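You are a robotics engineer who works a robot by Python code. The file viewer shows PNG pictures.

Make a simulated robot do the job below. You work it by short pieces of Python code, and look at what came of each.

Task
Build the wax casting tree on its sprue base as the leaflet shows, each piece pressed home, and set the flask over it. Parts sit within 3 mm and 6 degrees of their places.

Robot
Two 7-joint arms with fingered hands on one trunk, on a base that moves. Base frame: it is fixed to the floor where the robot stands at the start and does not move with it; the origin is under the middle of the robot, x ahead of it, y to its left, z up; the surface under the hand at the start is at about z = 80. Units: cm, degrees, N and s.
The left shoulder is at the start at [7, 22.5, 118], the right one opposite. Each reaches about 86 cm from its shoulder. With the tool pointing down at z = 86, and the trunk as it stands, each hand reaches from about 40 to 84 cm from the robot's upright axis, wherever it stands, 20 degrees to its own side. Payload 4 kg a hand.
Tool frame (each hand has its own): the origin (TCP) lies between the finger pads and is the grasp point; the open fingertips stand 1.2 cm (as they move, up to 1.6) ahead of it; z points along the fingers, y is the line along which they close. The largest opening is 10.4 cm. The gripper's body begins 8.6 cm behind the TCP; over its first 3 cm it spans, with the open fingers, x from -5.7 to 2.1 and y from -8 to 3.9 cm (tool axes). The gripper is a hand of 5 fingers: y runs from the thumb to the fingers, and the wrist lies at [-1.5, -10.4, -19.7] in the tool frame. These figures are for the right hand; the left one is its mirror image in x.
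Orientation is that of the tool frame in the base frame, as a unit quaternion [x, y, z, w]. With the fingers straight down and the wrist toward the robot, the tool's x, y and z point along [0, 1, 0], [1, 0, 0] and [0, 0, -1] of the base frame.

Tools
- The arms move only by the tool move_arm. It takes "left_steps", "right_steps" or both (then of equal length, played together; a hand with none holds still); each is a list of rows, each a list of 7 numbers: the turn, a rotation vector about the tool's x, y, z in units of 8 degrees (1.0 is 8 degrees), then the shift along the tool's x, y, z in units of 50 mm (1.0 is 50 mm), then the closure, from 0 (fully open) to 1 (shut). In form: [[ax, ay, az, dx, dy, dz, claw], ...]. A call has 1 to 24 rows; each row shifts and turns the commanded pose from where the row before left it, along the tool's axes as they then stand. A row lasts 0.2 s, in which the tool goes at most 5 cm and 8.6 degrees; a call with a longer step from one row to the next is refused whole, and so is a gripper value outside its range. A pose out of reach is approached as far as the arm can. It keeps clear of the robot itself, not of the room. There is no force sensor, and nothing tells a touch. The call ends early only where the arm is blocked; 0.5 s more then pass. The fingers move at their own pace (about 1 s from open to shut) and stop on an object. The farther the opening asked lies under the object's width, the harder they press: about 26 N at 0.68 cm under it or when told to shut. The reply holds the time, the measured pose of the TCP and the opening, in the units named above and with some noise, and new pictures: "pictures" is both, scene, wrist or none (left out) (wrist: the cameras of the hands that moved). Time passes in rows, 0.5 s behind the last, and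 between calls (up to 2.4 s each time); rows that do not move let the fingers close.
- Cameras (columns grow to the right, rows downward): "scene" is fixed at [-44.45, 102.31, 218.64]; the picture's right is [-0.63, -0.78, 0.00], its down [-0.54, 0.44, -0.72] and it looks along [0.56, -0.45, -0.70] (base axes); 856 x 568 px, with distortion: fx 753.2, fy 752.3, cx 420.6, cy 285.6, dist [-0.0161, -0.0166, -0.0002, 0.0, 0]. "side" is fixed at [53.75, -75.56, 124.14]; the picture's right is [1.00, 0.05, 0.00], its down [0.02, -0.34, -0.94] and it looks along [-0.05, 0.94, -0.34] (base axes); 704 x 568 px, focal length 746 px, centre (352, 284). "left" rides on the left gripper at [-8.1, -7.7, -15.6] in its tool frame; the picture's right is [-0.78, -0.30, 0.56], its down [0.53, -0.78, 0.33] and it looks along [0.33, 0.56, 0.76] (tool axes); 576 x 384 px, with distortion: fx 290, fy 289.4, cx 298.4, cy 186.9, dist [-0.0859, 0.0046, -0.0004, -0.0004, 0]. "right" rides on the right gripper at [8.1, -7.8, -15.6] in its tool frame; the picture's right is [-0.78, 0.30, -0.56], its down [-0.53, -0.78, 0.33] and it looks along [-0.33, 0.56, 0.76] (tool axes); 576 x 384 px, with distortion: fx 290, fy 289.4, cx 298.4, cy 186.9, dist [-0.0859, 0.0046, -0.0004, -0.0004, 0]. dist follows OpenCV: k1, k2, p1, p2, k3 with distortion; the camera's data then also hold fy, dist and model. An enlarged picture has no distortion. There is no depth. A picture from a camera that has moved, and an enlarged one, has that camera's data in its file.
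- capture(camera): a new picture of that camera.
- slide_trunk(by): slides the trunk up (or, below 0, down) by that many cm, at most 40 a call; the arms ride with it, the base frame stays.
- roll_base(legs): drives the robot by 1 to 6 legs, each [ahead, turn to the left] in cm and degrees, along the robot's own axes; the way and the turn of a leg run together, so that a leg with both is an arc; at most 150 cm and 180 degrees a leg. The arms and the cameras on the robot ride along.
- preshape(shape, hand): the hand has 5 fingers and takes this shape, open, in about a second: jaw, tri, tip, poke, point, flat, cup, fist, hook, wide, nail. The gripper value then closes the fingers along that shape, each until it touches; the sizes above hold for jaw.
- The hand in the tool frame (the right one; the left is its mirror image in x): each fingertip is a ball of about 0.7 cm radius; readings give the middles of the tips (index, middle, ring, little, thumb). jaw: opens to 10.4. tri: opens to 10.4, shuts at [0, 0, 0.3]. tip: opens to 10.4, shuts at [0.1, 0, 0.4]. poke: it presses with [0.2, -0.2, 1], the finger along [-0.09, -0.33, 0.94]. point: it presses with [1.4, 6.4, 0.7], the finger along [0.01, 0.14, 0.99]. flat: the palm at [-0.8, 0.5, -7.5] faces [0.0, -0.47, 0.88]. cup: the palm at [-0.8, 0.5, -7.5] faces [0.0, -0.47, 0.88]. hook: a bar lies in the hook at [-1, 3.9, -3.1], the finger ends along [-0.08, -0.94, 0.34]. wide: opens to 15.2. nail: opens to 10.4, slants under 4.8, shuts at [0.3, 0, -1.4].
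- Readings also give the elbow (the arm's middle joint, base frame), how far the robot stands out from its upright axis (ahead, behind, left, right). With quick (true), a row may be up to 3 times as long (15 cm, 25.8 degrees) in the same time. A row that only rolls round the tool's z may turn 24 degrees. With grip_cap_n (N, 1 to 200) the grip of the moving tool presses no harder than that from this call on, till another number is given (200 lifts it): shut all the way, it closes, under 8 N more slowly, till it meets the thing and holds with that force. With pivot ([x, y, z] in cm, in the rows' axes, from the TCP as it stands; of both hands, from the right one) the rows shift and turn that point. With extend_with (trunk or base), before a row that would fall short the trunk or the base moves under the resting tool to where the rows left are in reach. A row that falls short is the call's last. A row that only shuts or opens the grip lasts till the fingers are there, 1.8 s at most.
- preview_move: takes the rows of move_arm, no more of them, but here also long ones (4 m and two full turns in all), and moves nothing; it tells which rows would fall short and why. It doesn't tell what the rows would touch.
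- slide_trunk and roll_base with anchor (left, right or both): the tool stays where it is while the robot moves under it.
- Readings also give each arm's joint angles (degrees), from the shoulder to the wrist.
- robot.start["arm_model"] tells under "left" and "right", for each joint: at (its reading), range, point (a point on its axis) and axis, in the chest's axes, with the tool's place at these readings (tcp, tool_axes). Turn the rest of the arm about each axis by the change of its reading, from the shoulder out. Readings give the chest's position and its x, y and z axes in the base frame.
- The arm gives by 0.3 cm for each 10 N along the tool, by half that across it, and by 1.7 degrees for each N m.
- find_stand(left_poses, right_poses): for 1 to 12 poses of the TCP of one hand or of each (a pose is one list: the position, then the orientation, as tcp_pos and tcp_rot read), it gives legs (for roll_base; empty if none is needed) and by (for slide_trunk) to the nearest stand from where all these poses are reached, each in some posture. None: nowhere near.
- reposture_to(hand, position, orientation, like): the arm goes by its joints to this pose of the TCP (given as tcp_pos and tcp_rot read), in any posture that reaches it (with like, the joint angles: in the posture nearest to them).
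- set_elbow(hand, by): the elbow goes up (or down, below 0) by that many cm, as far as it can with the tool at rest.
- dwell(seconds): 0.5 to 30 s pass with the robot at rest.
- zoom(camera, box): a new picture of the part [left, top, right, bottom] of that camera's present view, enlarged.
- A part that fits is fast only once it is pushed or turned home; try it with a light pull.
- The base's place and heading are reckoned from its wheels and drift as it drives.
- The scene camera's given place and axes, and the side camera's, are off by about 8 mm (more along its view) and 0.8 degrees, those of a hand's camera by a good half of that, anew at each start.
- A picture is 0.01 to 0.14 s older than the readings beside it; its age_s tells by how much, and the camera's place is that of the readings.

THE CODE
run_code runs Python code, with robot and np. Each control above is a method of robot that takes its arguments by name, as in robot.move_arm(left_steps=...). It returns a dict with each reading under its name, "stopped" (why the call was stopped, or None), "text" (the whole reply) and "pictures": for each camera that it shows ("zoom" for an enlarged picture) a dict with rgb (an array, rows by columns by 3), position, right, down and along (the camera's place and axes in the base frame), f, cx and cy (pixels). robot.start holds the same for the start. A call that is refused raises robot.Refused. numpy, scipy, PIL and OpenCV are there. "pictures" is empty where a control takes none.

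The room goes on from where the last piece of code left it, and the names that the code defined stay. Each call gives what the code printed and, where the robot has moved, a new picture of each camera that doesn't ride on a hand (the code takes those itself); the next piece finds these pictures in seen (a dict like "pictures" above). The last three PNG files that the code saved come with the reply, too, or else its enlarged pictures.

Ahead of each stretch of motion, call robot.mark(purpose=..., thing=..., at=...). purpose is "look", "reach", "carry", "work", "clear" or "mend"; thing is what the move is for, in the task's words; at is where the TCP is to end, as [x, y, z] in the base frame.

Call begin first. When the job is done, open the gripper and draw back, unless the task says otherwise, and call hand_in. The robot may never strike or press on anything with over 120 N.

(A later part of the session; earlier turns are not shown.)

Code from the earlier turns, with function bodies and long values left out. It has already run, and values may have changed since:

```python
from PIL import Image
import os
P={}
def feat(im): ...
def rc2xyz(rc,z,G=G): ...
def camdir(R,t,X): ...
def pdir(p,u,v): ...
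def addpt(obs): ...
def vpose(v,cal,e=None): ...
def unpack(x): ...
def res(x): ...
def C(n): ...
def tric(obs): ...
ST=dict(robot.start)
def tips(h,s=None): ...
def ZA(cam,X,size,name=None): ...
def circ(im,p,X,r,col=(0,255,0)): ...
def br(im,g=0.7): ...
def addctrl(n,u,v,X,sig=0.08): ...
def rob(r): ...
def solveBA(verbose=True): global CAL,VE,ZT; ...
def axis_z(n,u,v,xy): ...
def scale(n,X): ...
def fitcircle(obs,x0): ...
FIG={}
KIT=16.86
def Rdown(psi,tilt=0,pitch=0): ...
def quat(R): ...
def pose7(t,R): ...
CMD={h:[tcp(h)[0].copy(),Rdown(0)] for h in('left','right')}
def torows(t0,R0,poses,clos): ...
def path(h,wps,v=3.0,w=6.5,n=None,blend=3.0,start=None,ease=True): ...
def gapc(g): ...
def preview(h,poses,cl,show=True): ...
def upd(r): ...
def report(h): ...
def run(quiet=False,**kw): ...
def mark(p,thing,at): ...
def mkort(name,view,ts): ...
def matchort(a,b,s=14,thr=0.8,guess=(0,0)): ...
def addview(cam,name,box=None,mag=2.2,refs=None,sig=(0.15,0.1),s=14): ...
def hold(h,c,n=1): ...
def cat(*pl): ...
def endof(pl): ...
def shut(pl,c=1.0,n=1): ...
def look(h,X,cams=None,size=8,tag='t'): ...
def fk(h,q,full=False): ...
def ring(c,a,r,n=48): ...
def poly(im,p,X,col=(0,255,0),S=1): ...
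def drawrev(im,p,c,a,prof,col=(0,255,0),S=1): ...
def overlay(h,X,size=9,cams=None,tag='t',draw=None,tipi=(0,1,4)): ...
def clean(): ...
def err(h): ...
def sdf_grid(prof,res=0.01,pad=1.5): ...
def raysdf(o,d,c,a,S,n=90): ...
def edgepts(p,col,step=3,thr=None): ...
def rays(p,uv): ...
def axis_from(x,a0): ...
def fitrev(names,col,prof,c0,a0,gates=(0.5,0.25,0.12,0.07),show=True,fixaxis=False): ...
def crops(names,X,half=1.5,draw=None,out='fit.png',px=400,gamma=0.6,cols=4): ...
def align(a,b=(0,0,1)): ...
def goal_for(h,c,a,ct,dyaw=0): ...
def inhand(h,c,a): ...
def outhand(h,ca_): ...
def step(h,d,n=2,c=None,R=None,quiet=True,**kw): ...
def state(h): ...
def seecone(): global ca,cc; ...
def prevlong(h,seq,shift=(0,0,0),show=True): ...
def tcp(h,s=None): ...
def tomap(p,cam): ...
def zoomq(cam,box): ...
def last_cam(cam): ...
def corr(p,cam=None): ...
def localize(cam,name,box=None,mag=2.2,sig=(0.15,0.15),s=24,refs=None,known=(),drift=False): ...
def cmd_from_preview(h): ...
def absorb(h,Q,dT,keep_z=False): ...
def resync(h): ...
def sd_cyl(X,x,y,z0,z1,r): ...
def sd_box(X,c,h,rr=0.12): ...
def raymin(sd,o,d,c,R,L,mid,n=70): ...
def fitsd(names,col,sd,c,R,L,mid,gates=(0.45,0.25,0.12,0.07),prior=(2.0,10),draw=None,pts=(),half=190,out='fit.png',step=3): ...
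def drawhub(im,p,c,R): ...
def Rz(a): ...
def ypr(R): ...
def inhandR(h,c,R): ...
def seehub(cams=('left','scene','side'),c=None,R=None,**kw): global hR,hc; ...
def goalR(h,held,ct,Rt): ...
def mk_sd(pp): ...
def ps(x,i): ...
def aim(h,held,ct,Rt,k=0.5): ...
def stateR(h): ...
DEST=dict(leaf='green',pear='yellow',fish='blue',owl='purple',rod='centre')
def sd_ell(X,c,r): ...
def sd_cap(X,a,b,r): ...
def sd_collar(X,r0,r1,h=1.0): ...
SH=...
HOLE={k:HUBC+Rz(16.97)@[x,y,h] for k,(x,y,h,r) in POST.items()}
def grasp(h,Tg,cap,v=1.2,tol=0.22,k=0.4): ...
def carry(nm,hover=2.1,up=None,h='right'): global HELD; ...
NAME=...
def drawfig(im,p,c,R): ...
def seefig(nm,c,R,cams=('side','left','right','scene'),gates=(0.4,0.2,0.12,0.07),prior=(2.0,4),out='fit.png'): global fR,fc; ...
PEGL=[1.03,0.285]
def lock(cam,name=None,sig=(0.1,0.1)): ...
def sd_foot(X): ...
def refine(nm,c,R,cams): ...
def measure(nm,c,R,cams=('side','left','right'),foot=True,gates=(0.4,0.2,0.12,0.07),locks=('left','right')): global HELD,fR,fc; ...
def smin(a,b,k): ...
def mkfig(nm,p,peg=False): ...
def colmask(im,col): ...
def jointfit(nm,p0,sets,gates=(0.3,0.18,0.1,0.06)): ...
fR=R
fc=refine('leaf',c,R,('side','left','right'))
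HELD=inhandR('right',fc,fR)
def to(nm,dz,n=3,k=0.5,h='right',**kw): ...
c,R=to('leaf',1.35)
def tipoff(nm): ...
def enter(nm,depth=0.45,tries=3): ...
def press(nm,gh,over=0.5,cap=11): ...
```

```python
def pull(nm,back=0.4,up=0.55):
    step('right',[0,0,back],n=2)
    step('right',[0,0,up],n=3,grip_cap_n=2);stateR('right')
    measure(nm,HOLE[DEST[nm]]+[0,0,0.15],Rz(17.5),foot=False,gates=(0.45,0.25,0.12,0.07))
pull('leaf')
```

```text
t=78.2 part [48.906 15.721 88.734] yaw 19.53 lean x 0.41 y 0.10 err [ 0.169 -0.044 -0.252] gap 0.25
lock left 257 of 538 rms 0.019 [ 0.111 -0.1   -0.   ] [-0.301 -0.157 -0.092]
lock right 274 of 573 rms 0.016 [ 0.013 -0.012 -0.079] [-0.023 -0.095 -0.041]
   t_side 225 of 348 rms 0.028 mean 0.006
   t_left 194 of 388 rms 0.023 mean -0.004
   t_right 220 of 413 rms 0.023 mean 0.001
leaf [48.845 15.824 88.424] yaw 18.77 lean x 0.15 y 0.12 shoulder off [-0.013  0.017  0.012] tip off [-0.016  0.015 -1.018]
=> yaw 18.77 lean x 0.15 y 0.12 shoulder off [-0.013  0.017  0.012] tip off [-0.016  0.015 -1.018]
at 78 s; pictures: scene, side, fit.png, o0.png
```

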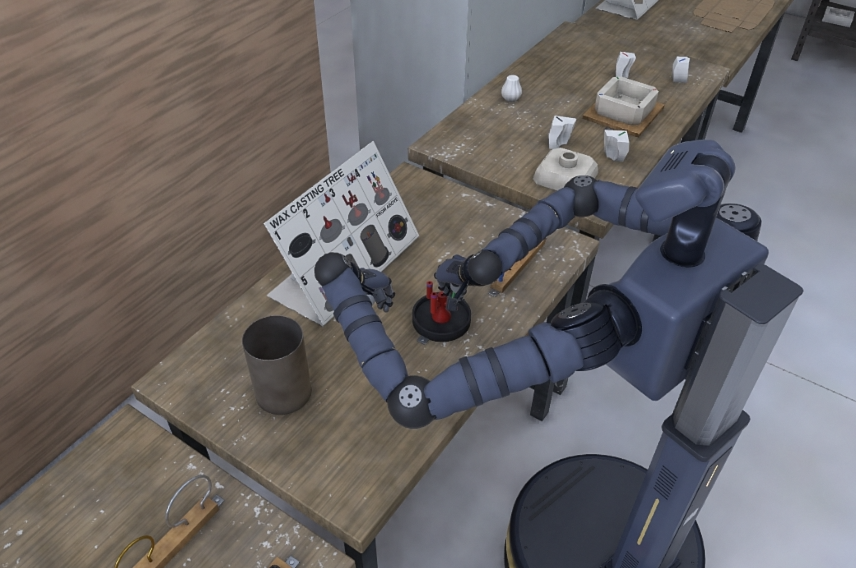

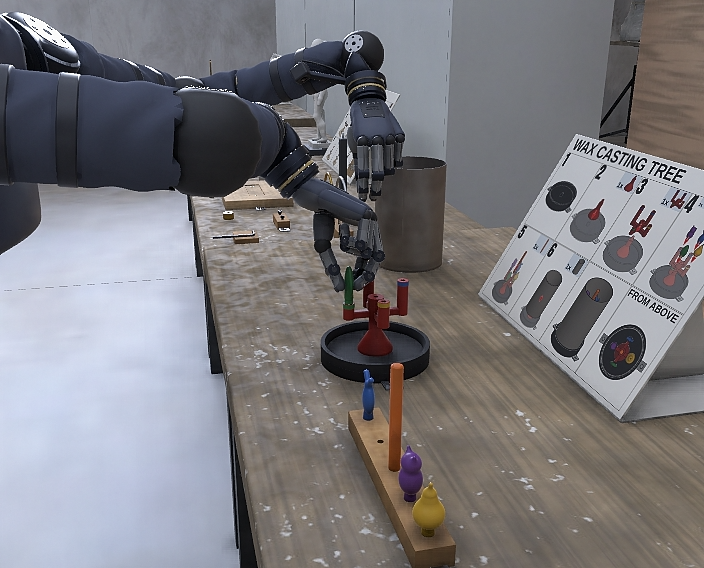

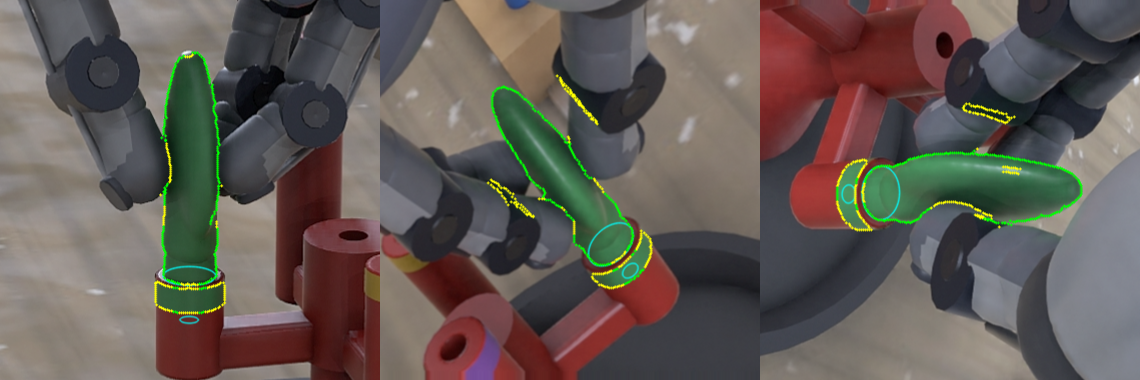

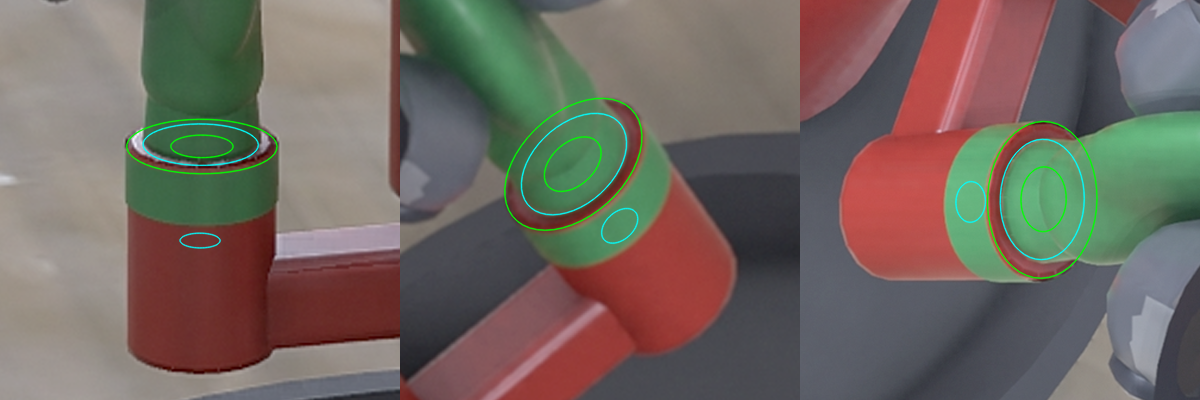

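```python
def nextpick(nm,open1,gap,clear,R,pre,via_z=97.0):
    t0,R0=CMD['right'];Tp=FIG[nm]+[0,0,pre]
    pl0=([(t0.copy(),R0)]*2,[gapc(open1)]*2)
    z1=max(t0[2]+clear,via_z)
    pl1=path('right',[(t0+[0,0,clear],R0,gapc(open1))],n=3,ease=False,start=endof(pl0))
    mark('clear',NAME[LAST],t0+[0,0,clear]);run(right=cat(pl0,pl1),quiet=True,grip_cap_n=6)
    mark('reach',NAME[nm],Tp)
    pl=path('right',[([t0[0]+0.1*(Tp[0]-t0[0]),t0[1]+0.1*(Tp[1]-t0[1]),z1],None,None),([Tp[0],Tp[1],max(via_z,Tp[2]+1.5)],R,gapc(gap)),(Tp,R,None)],v=3.2,blend=1.8)
    return run(right=cat(pl,([pl[0][-1]],[pl[1][-1]])))
def flowpick(nm,open1,gap,clear,R,pre,via_z=97.0):
    t0,R0=CMD['right'];Tp=FIG[nm]+[0,0,pre]
    pl0=([(t0.copy(),R0)]*2,[gapc(open1)]*2)
    z1=max(t0[2]+clear+1.0,via_z)
    pl=path('right',[([t0[0],t0[1],z1],R0,gapc(open1)),([Tp[0],Tp[1],max(via_z,Tp[2]+2.0)],R,gapc(gap)),(Tp,R,None)],v=3.2,blend=1.5,start=endof(pl0))
    pl=cat(pl0,pl,([pl[0][-1]],[pl[1][-1]]));print(len(pl[0]))
    mark('reach',NAME[nm],Tp)
    return run(right=pl,grip_cap_n=6)
R17=Rdown(KIT)
r=flowpick('pear',2.8,4.2,4.5,R17,6.6)
localize('right','D4')
for cam in ('side','scene','right'):ZA(cam,FIG['pear']+[0,0,2.5],8,'f2_pear_'+cam)
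c,R=fitsd(['f2_pear_side','f2_pear_scene','f2_pear_right'],'yellow',mkfig('pear',SH['pear']),FIG['pear'],Rz(KIT),3.2,[0,0,2.5],gates=(0.2,0.07),prior=(2,2));print(c,ypr(R),c-FIG['pear'])
overlay('right',FIG['pear']+[0,0,4],size=11,cams=('side','right'),draw=lambda im,p:[drawrev(im,p,FIG[k],[0,0,1],[(0,0.57)]) for k in ('pear','owl')])
```

```text
24
right t=84.2 tcp [ 57.69  -22.058  88.78 ] err [-0.145  0.092 -0.044] rot err [-0.16  -0.024 -0.363] gap 4.14 stopped None
   joints [74.2, 55.9, -86.2, 104.5, -124.9, 53.5, -137.9] elbow [26.79, -48.5, 112.7] chest [-0.15, -0.06, 117.86]
   tips [[0.9, 2.85, 0.46], [-0.87, 2.8, 0.43], [-2.47, -0.78, -5.51], [-3.61, -0.73, -6.21], [-0.07, -2.88, 0.26]]
D4 301 matches, rot [ 0.007 -0.003 -0.058] TCP shift [ 0.021  0.013 -0.015] med res 0.003
   f2_pear_side 245 of 245 rms 0.013 mean 0.004
   f2_pear_scene 71 of 213 rms 0.023 mean -0.010
   f2_pear_right 131 of 155 rms 0.020 mean 0.005
[ 57.824 -22.098  82.202] yaw 23.47 lean x 0.16 y -0.90 [-0.011  0.051 -0.022]
at 84 s; pictures: scene, side, fit.png, o_side.png, o_right.png
```

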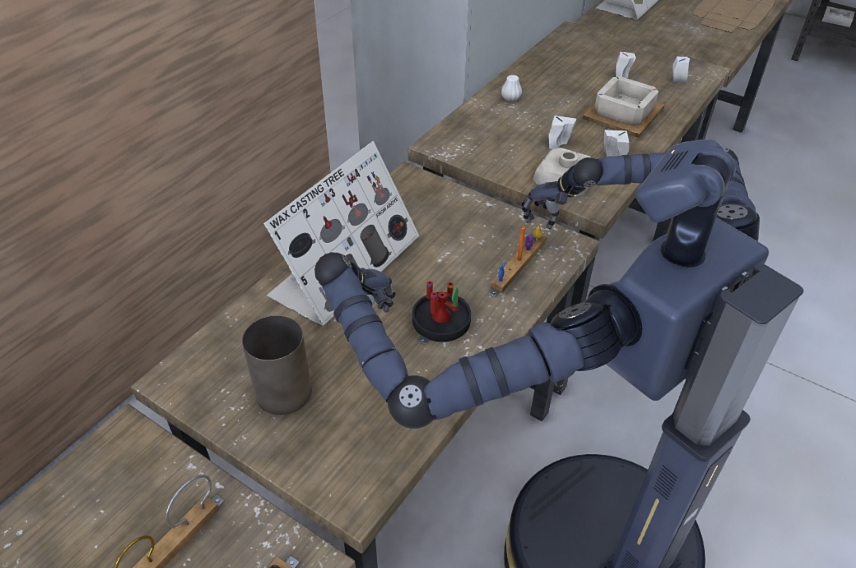

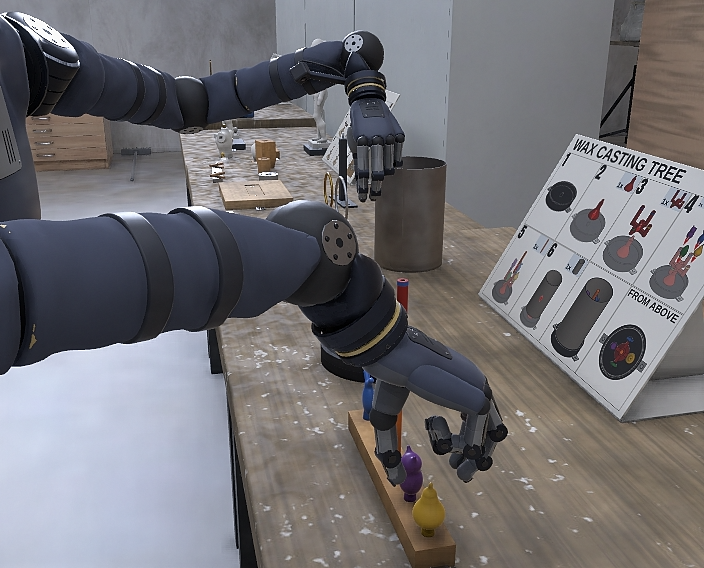

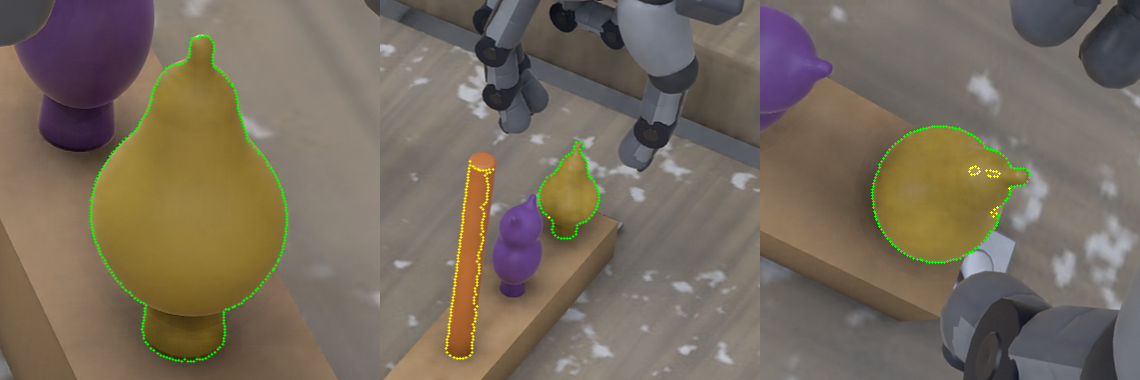

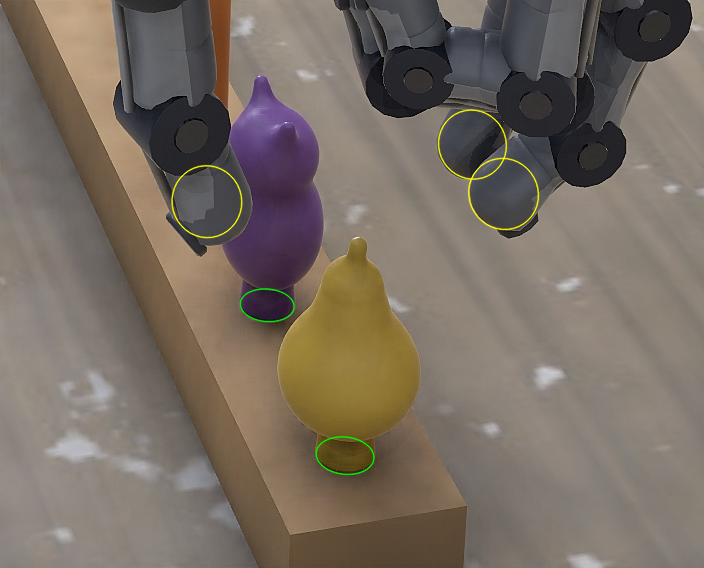

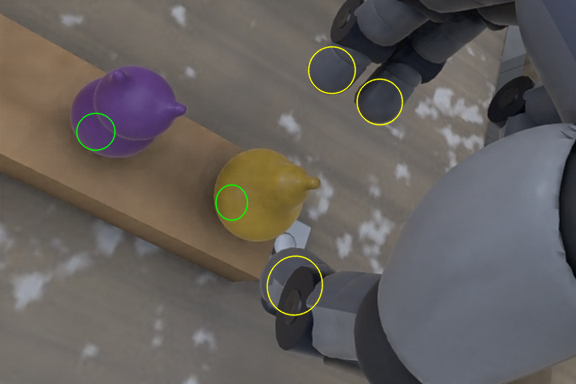

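```python
_mkfig2=mkfig
def mkfig(nm,p,peg=False):
    if nm not in('pear','owl'):return _mkfig2(nm,p,peg)
    def sd(X):
        d=[sd_collar(X,p[0],p[1]),smin(sd_ell(X,[0,0,p[2]],p[3:6]),sd_ell(X,[0,0,p[6]],p[7:10]),0.25 if nm=='pear' else 0.08)]
        if nm=='pear':d.append(sd_cap(X,[0,p[10],4.4],[0,p[11],p[12]],p[13]))
        else:d+=[np.minimum(sd_cap(X,[0,s*p[10],4.3],[0,s*p[11],p[12]],p[13]),sd_ell(X,[0,s*(p[10]+0.04),4.42],[0.3,0.3,0.36])) for s in(1,-1)]
        if peg:d.append(sd_cyl(X,0,0,-PEGL[0],0.1,PEGL[1]))
        return np.min(d,0)
    return sd
FIG['pear']=np.array([57.83,-22.13,82.215])
SH['pear'],po=jointfit('pear',[0.577,0.52,2.05,1.37,1.37,1.32,3.4,0.68,0.68,1.2,0,-0.2,5.0,0.16],[(['f2_pear_side','f2_pear_scene','f2_pear_right','s_rack2'],FIG['pear'],Rz(KIT),False,False)])
FIG['pear']=po[0][0]
for cam in ('side','scene','right'):ZA(cam,FIG['owl']+[0,0,2.5],8,'f2_owl_'+cam)
SH['owl'],po=jointfit('owl',[0.577,0.5,2.16,1.08,1.2,1.33,3.8,0.92,1.1,0.9,0.62,0.88,4.95,0.14],[(['f2_owl_side','f2_owl_scene','f2_owl_right','s_rack2','c_rack'],FIG['owl'],Rz(KIT),False,False)])
FIG['owl']=po[0][0]
Tg=FIG['pear']+[0,0,2.1+0.36]+0.03*R17[:,1]
ok=grasp('right',Tg,6)
if ok:
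    for cam in ('side','right'):ZA(cam,FIG['pear']+[0,0,2.5],8,'g_'+cam)
    Image.fromarray(br(P['g_side']['rgb'])).save('o_side.png');Image.fromarray(br(P['g_right']['rgb'])).save('o_right.png')
```

```text
[ 0.586  0.505  2.026  1.378  1.396  1.317  3.134  0.744  0.729  1.468 -0.101 -0.215  4.999  0.165]
651 rms 0.015 [ 57.83  -22.128  82.223] yaw 16.86 lean x 0.00 y -0.00
[0.593 0.128 2.174 1.074 1.209 1.336 3.811 0.927 1.084 0.902 0.685 0.879 4.863 0.169]
677 rms 0.018 [ 56.386 -17.339  82.234] yaw 16.85 lean x 0.09 y -0.02
miss [ 0.071 -0.059 -0.113] tool [-0.077  0.051  0.113]
right t=87.2 tcp [ 57.799 -22.188  84.68 ] err [-0.117 -0.031 -0.02 ] rot err [-0.16  -0.024 -0.363] gap 1.87 stopped None
   joints [70.1, 54.6, -87.4, 101.6, -129.1, 49.4, -136.6] elbow [26.54, -47.76, 111.11] chest [-0.16, -0.06, 117.86]
   tips [[0.87, 1.51, 0.43], [-0.79, 1.43, 0.42], [-2.6, -0.71, -5.96], [-3.67, -0.68, -6.5], [0.05, -1.95, 0.32]]
at 87 s; pictures: scene, side, o_side.png, o_right.png
```

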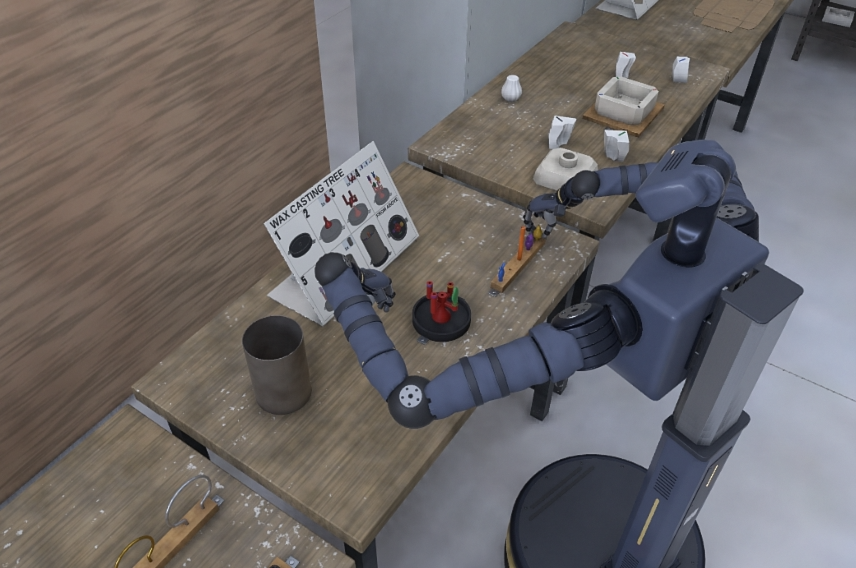

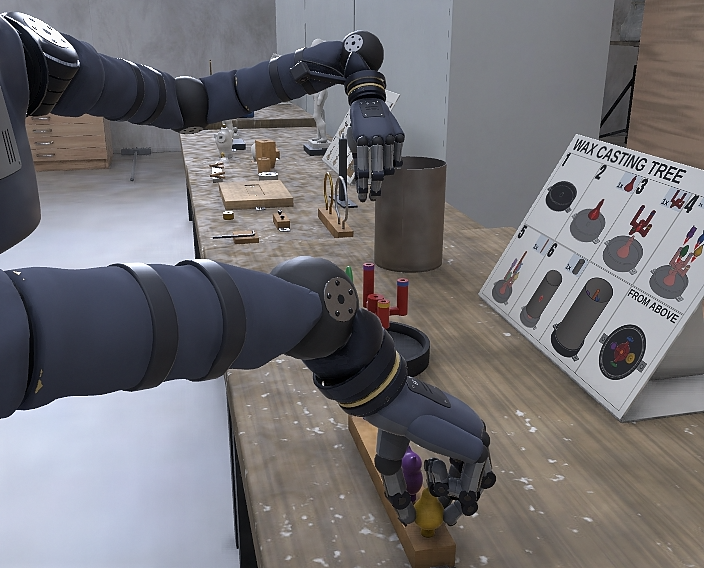

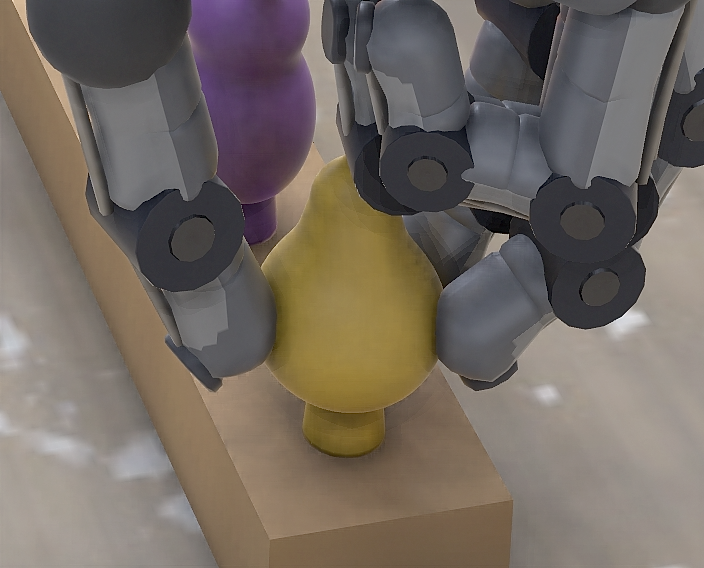

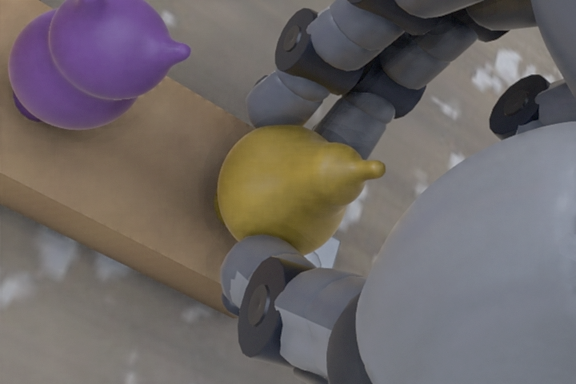

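```python
def carry(nm,hover=1.7,up=0,h='right',shift=(0,0,0),mid=None):
    global HELD
    HELD=inhandR(h,FIG[nm]+shift,Rz(KIT))
    T,R=goalR(h,HELD,HOLE[DEST[nm]]+[0,0,hover],Rz(16.9))
    t0=CMD[h][0];top=max(T[2]+1.8,t0[2]+up)
    mark('carry',NAME[nm],T-[0,0,hover])
    a=path(h,[(t0+[0,0,1.6],None,None)],n=3,ease=False)
    w=[([t0[0],t0[1],top],None,None)]
    if mid is not None:w.append((t0+mid*(T-t0)*[1,1,0]+[0,0,top-t0[2]],None,None))
    w+=[([T[0],T[1],top if mid is None else T[2]+2.5],R,None),(T,R,None)]
    b=path(h,w,v=2.9,blend=1.5,start=endof(a))
    if len(b[0])>20:b=path(h,w,v=2.9,blend=1.5,start=endof(a),n=20)
    pl=cat(a,b,([b[0][-1]],[1.0]));print(len(pl[0]))
    return run(**{h:pl})
r=carry('pear',up=14.3,mid=0.5,shift=np.array([-0.1,-0.03,0]))
c,R=stateR('right')
_seefig=seefig
def seefig(nm,c,R,cams,gates,out='fit.png'):
    global fc,fR
    _seefig(nm,c,R,cams,gates=gates,out=out)
    if nm in('pear','rod'):
        # the turn of these round parts cannot be seen: keep the one that the hand gives
        fR=align(R[:,2],fR[:,2])@R
measure('pear',c,R)
```

```text
24
right t=92.2 tcp [53.578 13.415 93.88 ] err [0.044 0.09  0.011] rot err [ 0.092 -0.069 -0.132] gap 1.87 stopped None
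   joints [81.9, 2.8, -88.9, 88.3, -133.3, 78.2, -107.0] elbow [39.75, -21.8, 113.84] chest [-0.1, -0.14, 118.29]
   tips [[0.9, 1.34, 0.48], [-0.79, 1.43, 0.42], [-2.51, -0.34, -6.55], [-3.65, -0.64, -7.01], [-0.17, -1.89, 0.31]]
t=92.2 part [53.512 13.449 91.423] yaw 16.77 lean x -0.07 y -0.09 err [0.044 0.09  0.011] gap 1.87
lock left 282 of 519 rms 0.018 [ 0.19  -0.002 -0.005] [-0.242 -0.177 -0.016]
lock right 328 of 561 rms 0.016 [-0.05   0.001 -0.143] [ 0.098 -0.081 -0.104]
   t_side 217 of 796 rms 0.024 mean -0.012
   t_left 229 of 672 rms 0.020 mean -0.014
   t_right 136 of 493 rms 0.026 mean -0.016
pear [53.514 13.281 91.457] yaw 18.21 lean x -0.79 y -0.42 shoulder off [ 0.049 -0.074  1.745] tip off [ 0.063 -0.066  0.715]
  foot fit [69, 58, 47] 174 rms 0.020 shift [-0.002  0.014  0.036]
=> yaw 16.77 lean x -0.79 y -0.42 shoulder off [ 0.047 -0.06   1.781] tip off [ 0.061 -0.052  0.751]
at 92 s; pictures: scene, side, fit.png, o0.png
```

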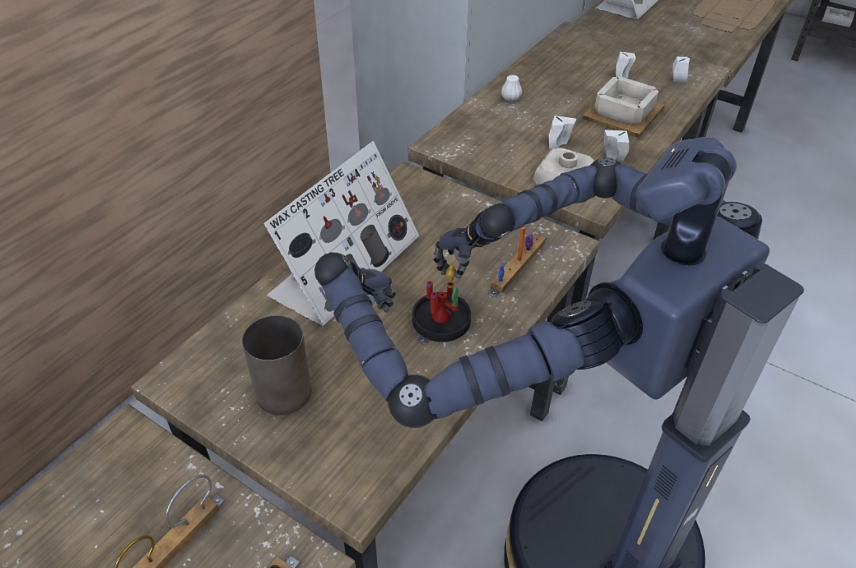

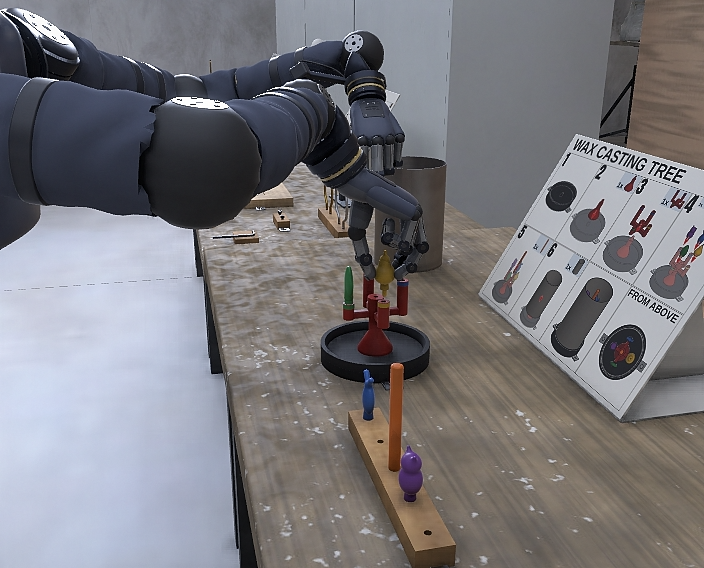

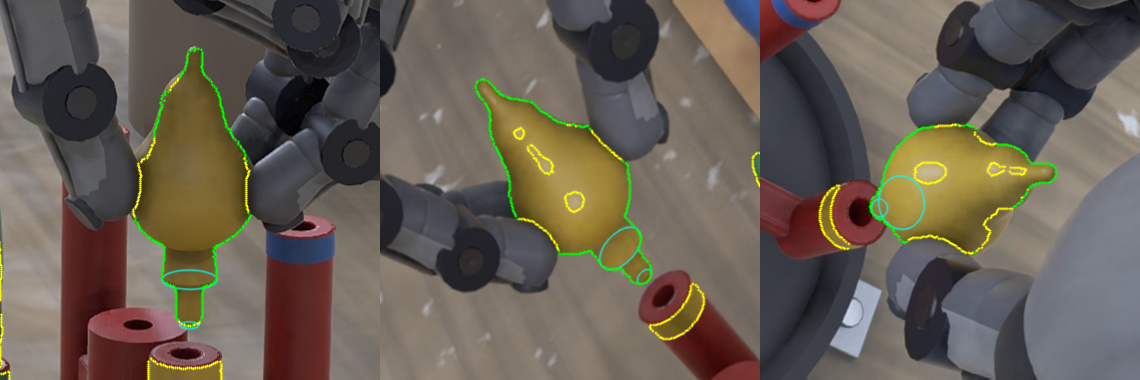

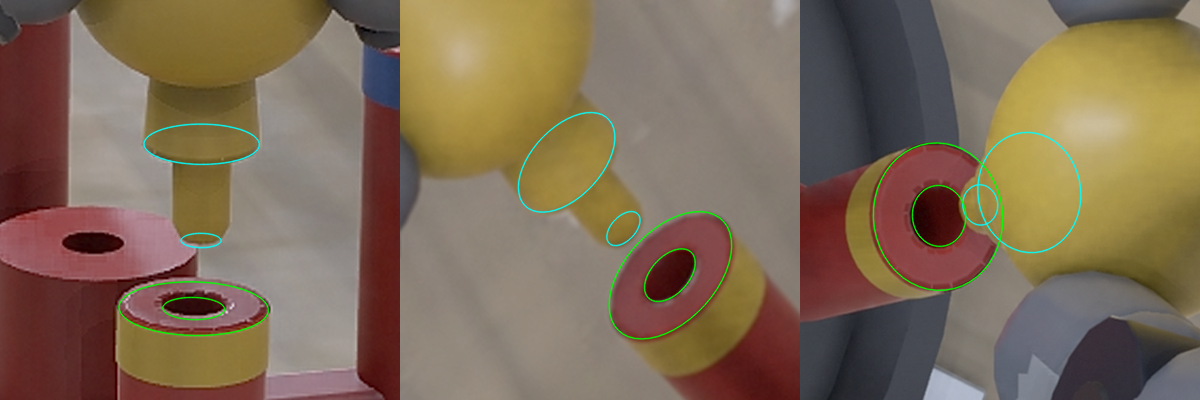

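```python
def approach(nm,gapz=0.15,n=3):
    # straighten and bring the peg's tip just above the hole
    c,R=to(nm,PEGL[0]+gapz,n=n,k=0.7)
    measure(nm,c,R,gates=(0.3,0.15,0.07))
approach('pear')
print(enter('pear'))
```

```text
t=93.6 part [53.484 13.294 90.955] yaw 16.77 lean x -0.13 y 0.09 err [0.045 0.006 0.071] gap 1.88
lock left 275 of 526 rms 0.018 [ 0.052 -0.009 -0.012] [-0.237 -0.123 -0.11 ]
lock right 318 of 567 rms 0.016 [-0.056  0.11  -0.225] [ 0.014  0.007 -0.138]
   t_side 229 of 827 rms 0.022 mean -0.012
   t_left 226 of 690 rms 0.022 mean -0.016
   t_right 134 of 492 rms 0.031 mean -0.020
pear [53.407 13.425 90.794] yaw 17.74 lean x -0.85 y 1.72 shoulder off [-0.058  0.07   1.082] tip off [-0.042  0.04   0.053]
  foot fit [70, 58, 37] 164 rms 0.018 shift [-0.004  0.026  0.058]
=> yaw 16.77 lean x -0.85 y 1.72 shoulder off [-0.062  0.096  1.14 ] tip off [-0.047  0.065  0.111]
lock left 271 of 524 rms 0.019 [ 0.219  0.014 -0.   ] [-0.238 -0.177 -0.012]
lock right 322 of 573 rms 0.016 [-0.196  0.012 -0.158] [-0.05  -0.012 -0.168]
   t_side 222 of 842 rms 0.022 mean -0.008
   t_left 222 of 701 rms 0.021 mean -0.013
   t_right 138 of 514 rms 0.026 mean -0.016
pear [53.44  13.372 90.77 ] yaw 18.76 lean x -1.26 y 1.82 shoulder off [-0.025  0.017  1.058] tip off [-0.002 -0.015  0.028]
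  foot fit [70, 60, 36] 166 rms 0.019 shift [-0.001  0.021  0.035]
=> yaw 16.78 lean x -1.26 y 1.82 shoulder off [-0.025  0.038  1.093] tip off [-0.003  0.006  0.064]
t=95.1 part [53.519 13.433 90.355] yaw 16.88 lean x -1.26 y 1.82 err [0.041 0.087 0.034] gap 1.88
lock left 270 of 531 rms 0.019 [ 0.046  0.006 -0.039] [-0.216 -0.117 -0.105]
lock right 317 of 571 rms 0.017 [-0.095  0.006 -0.239] [ 0.004 -0.022 -0.14 ]
   t_side 218 of 832 rms 0.025 mean -0.010
   t_left 208 of 700 rms 0.022 mean -0.014
   t_right 123 of 519 rms 0.026 mean -0.015
pear [53.465 13.345 90.205] yaw 16.94 lean x -1.03 y 1.52 shoulder off [ 0.    -0.01   0.493] tip off [ 0.019 -0.038 -0.536]
  foot fit [60, 58, 31] 111 rms 0.022 shift [0.001 0.026 0.031]
=> yaw 16.87 lean x -1.03 y 1.52 shoulder off [0.002 0.016 0.524] tip off [ 0.02  -0.011 -0.506]
True
at 95 s; pictures: scene, side, fit.png, o0.png
```

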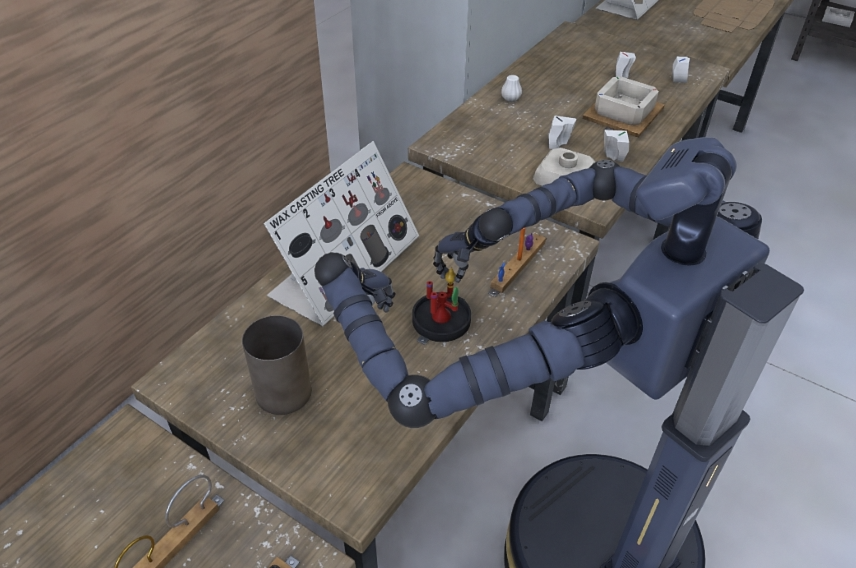

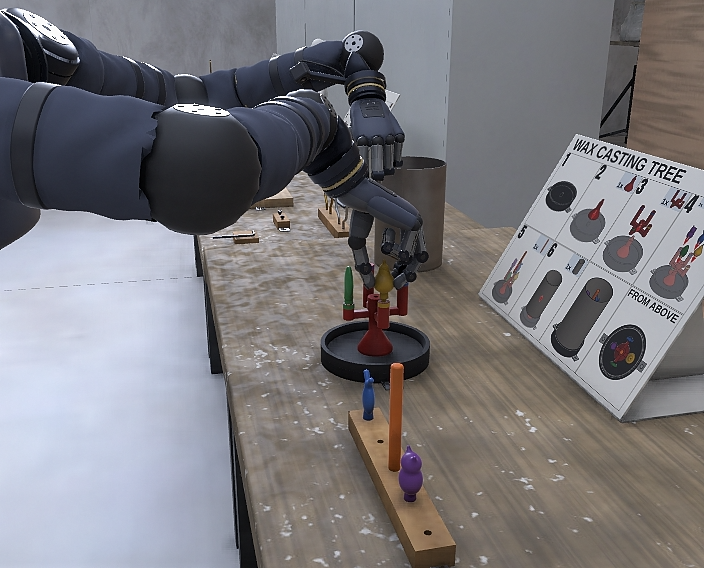

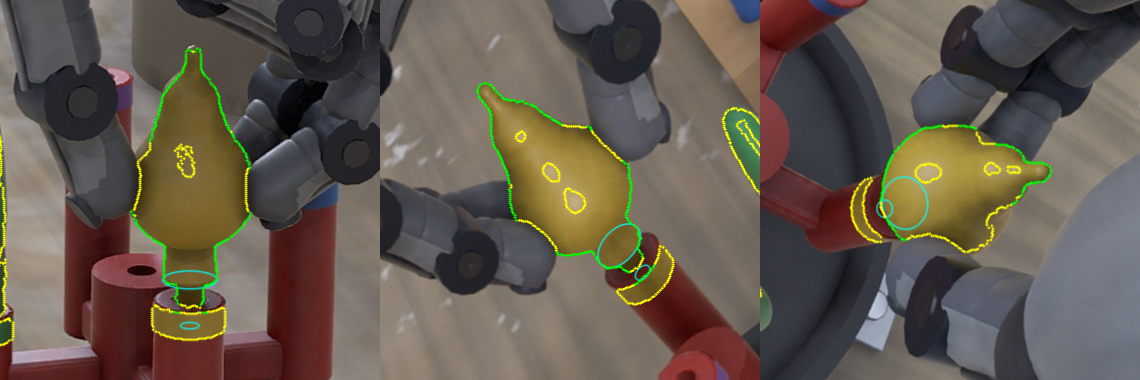

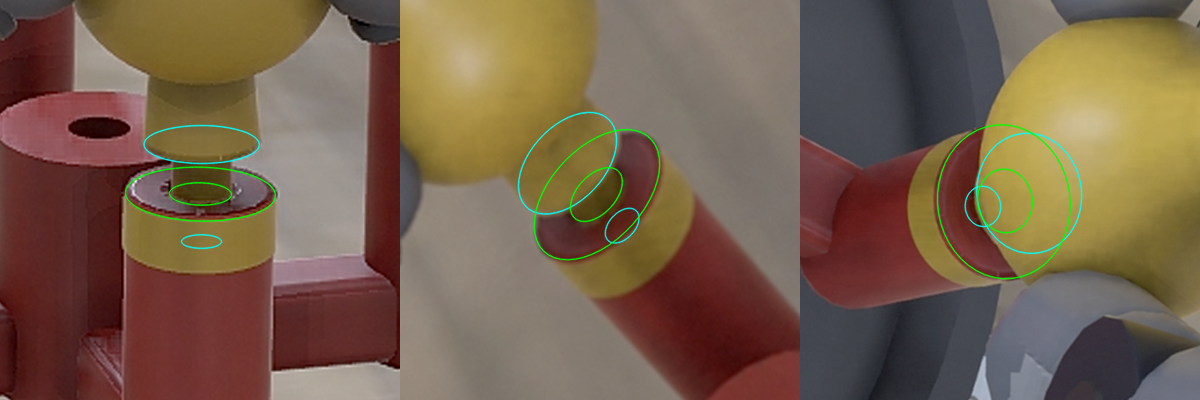

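```python
press('pear',2.1,cap=10)
os.replace('o0.png','o_press.png')
if abs((fc-HOLE['yellow'])[2])<0.08:
    pull('pear')
```

```text
t=96.6 part [53.515 13.268 89.745] yaw 16.94 lean x -1.01 y 1.36 err [0.059 0.042 0.568] gap 1.84
[[0.77, 1.5, 0.45], [-0.82, 1.56, 0.38], [-2.51, -0.34, -6.55], [-3.65, -0.64, -7.01], [0.06, -1.91, 0.26]]
lock left 267 of 538 rms 0.018 [ 0.027 -0.04   0.019] [ 0.021 -0.121 -0.069]
lock right 318 of 569 rms 0.015 [-0.364 -0.012 -0.116] [ 0.123 -0.019 -0.235]
   t_side 208 of 791 rms 0.030 mean -0.009
   t_left 201 of 726 rms 0.024 mean -0.008
   t_right 150 of 547 rms 0.023 mean -0.012
pear [53.457 13.351 89.698] yaw 14.47 lean x -0.33 y 0.42 shoulder off [-0.008 -0.004 -0.014] tip off [-0.002 -0.012 -1.044]
=> yaw 16.90 lean x -0.33 y 0.42 shoulder off [-0.008 -0.004 -0.014] tip off [-0.002 -0.012 -1.044]
t=98.3 part [53.463 13.117 89.799] yaw 16.67 lean x -0.26 y 0.51 err [ 0.068 -0.188 -0.282] gap 1.68
lock left 268 of 522 rms 0.018 [ 0.018  0.002 -0.094] [-0.017 -0.177 -0.112]
lock right 313 of 567 rms 0.016 [-0.13   0.033 -0.062] [-0.093  0.028 -0.242]
   t_side 213 of 802 rms 0.030 mean -0.008
   t_left 201 of 739 rms 0.021 mean -0.010
   t_right 145 of 537 rms 0.025 mean -0.012
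pear [53.453 13.349 89.711] yaw 14.74 lean x -0.05 y 0.49 shoulder off [-0.012 -0.006 -0.001] tip off [-0.011 -0.015 -1.031]
=> yaw 17.50 lean x -0.05 y 0.49 shoulder off [-0.012 -0.006 -0.001] tip off [-0.011 -0.015 -1.031]
at 98 s; pictures: scene, side, o_press.png, fit.png, o0.png
```

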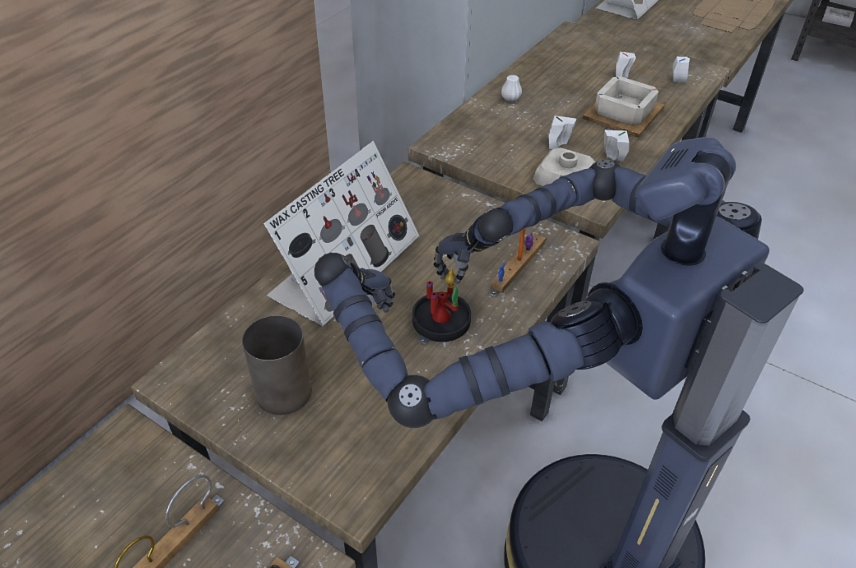

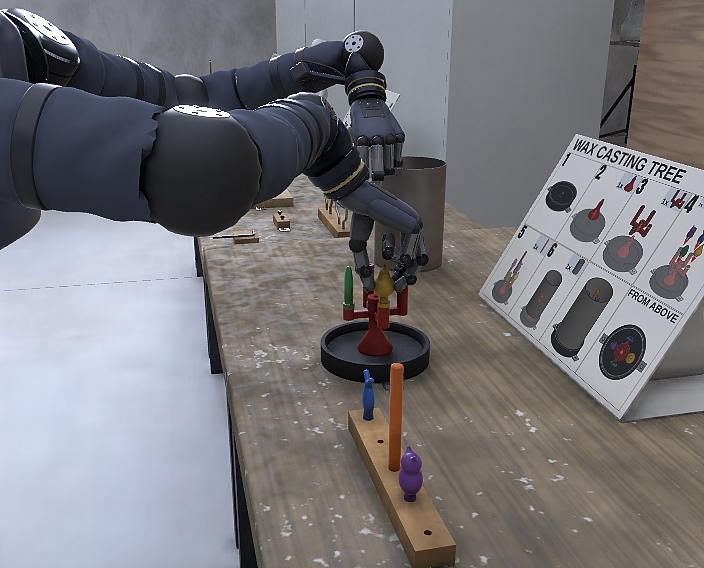

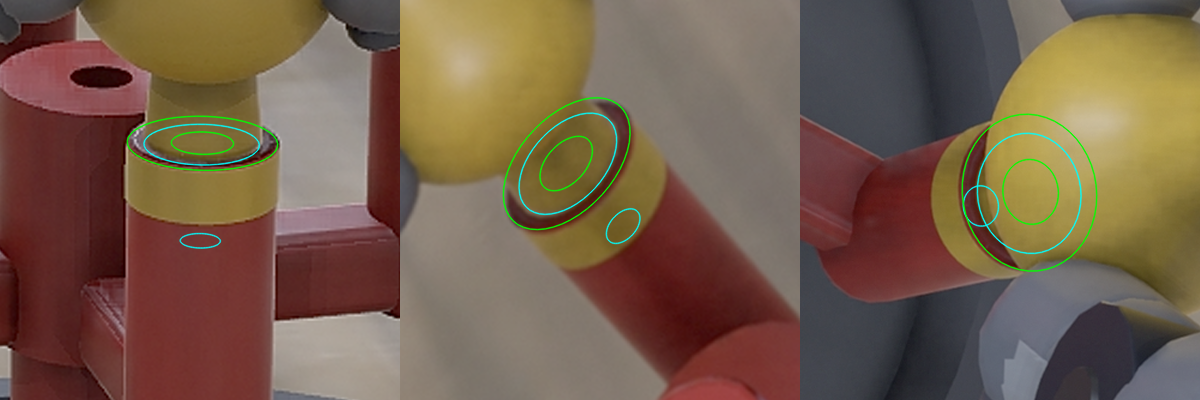

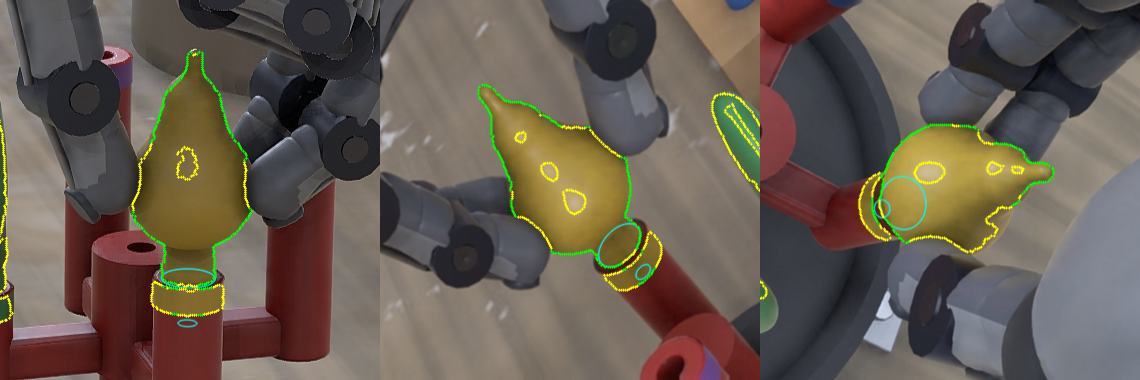

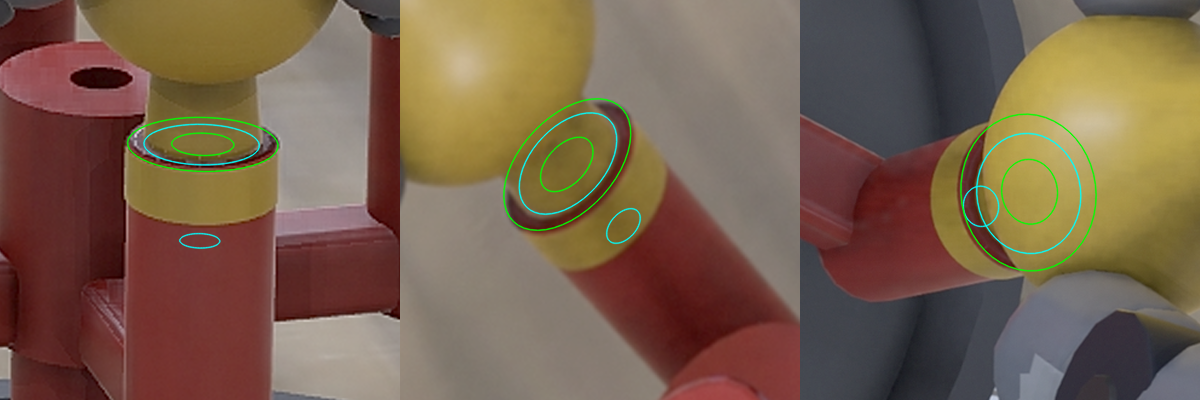

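```python
step('right',[0,0.08,0.4],n=2);stateR('right')
measure('pear',HOLE['yellow']+[0,0,0.15],Rz(16.9),foot=False,gates=(0.45,0.25,0.12,0.07))
```

```text
t=99.3 part [53.398 13.546 90.311] yaw 17.50 lean x -0.15 y 0.56 err [ 0.009 -0.068 -0.082] gap 1.71
lock left 270 of 539 rms 0.019 [0.019 0.039 0.005] [ 0.005 -0.008 -0.158]
lock right 304 of 540 rms 0.015 [-0.102  0.009 -0.075] [-0.01  -0.009 -0.216]
   t_side 216 of 806 rms 0.026 mean -0.012
   t_left 212 of 725 rms 0.021 mean -0.006
   t_right 134 of 503 rms 0.021 mean -0.008
pear [53.447 13.366 89.735] yaw 16.24 lean x -0.21 y 0.41 shoulder off [-0.018  0.011  0.023] tip off [-0.014  0.003 -1.007]
=> yaw 16.90 lean x -0.21 y 0.41 shoulder off [-0.018  0.011  0.023] tip off [-0.014  0.003 -1.007]
at 99 s; pictures: scene, side, fit.png, o0.png
```

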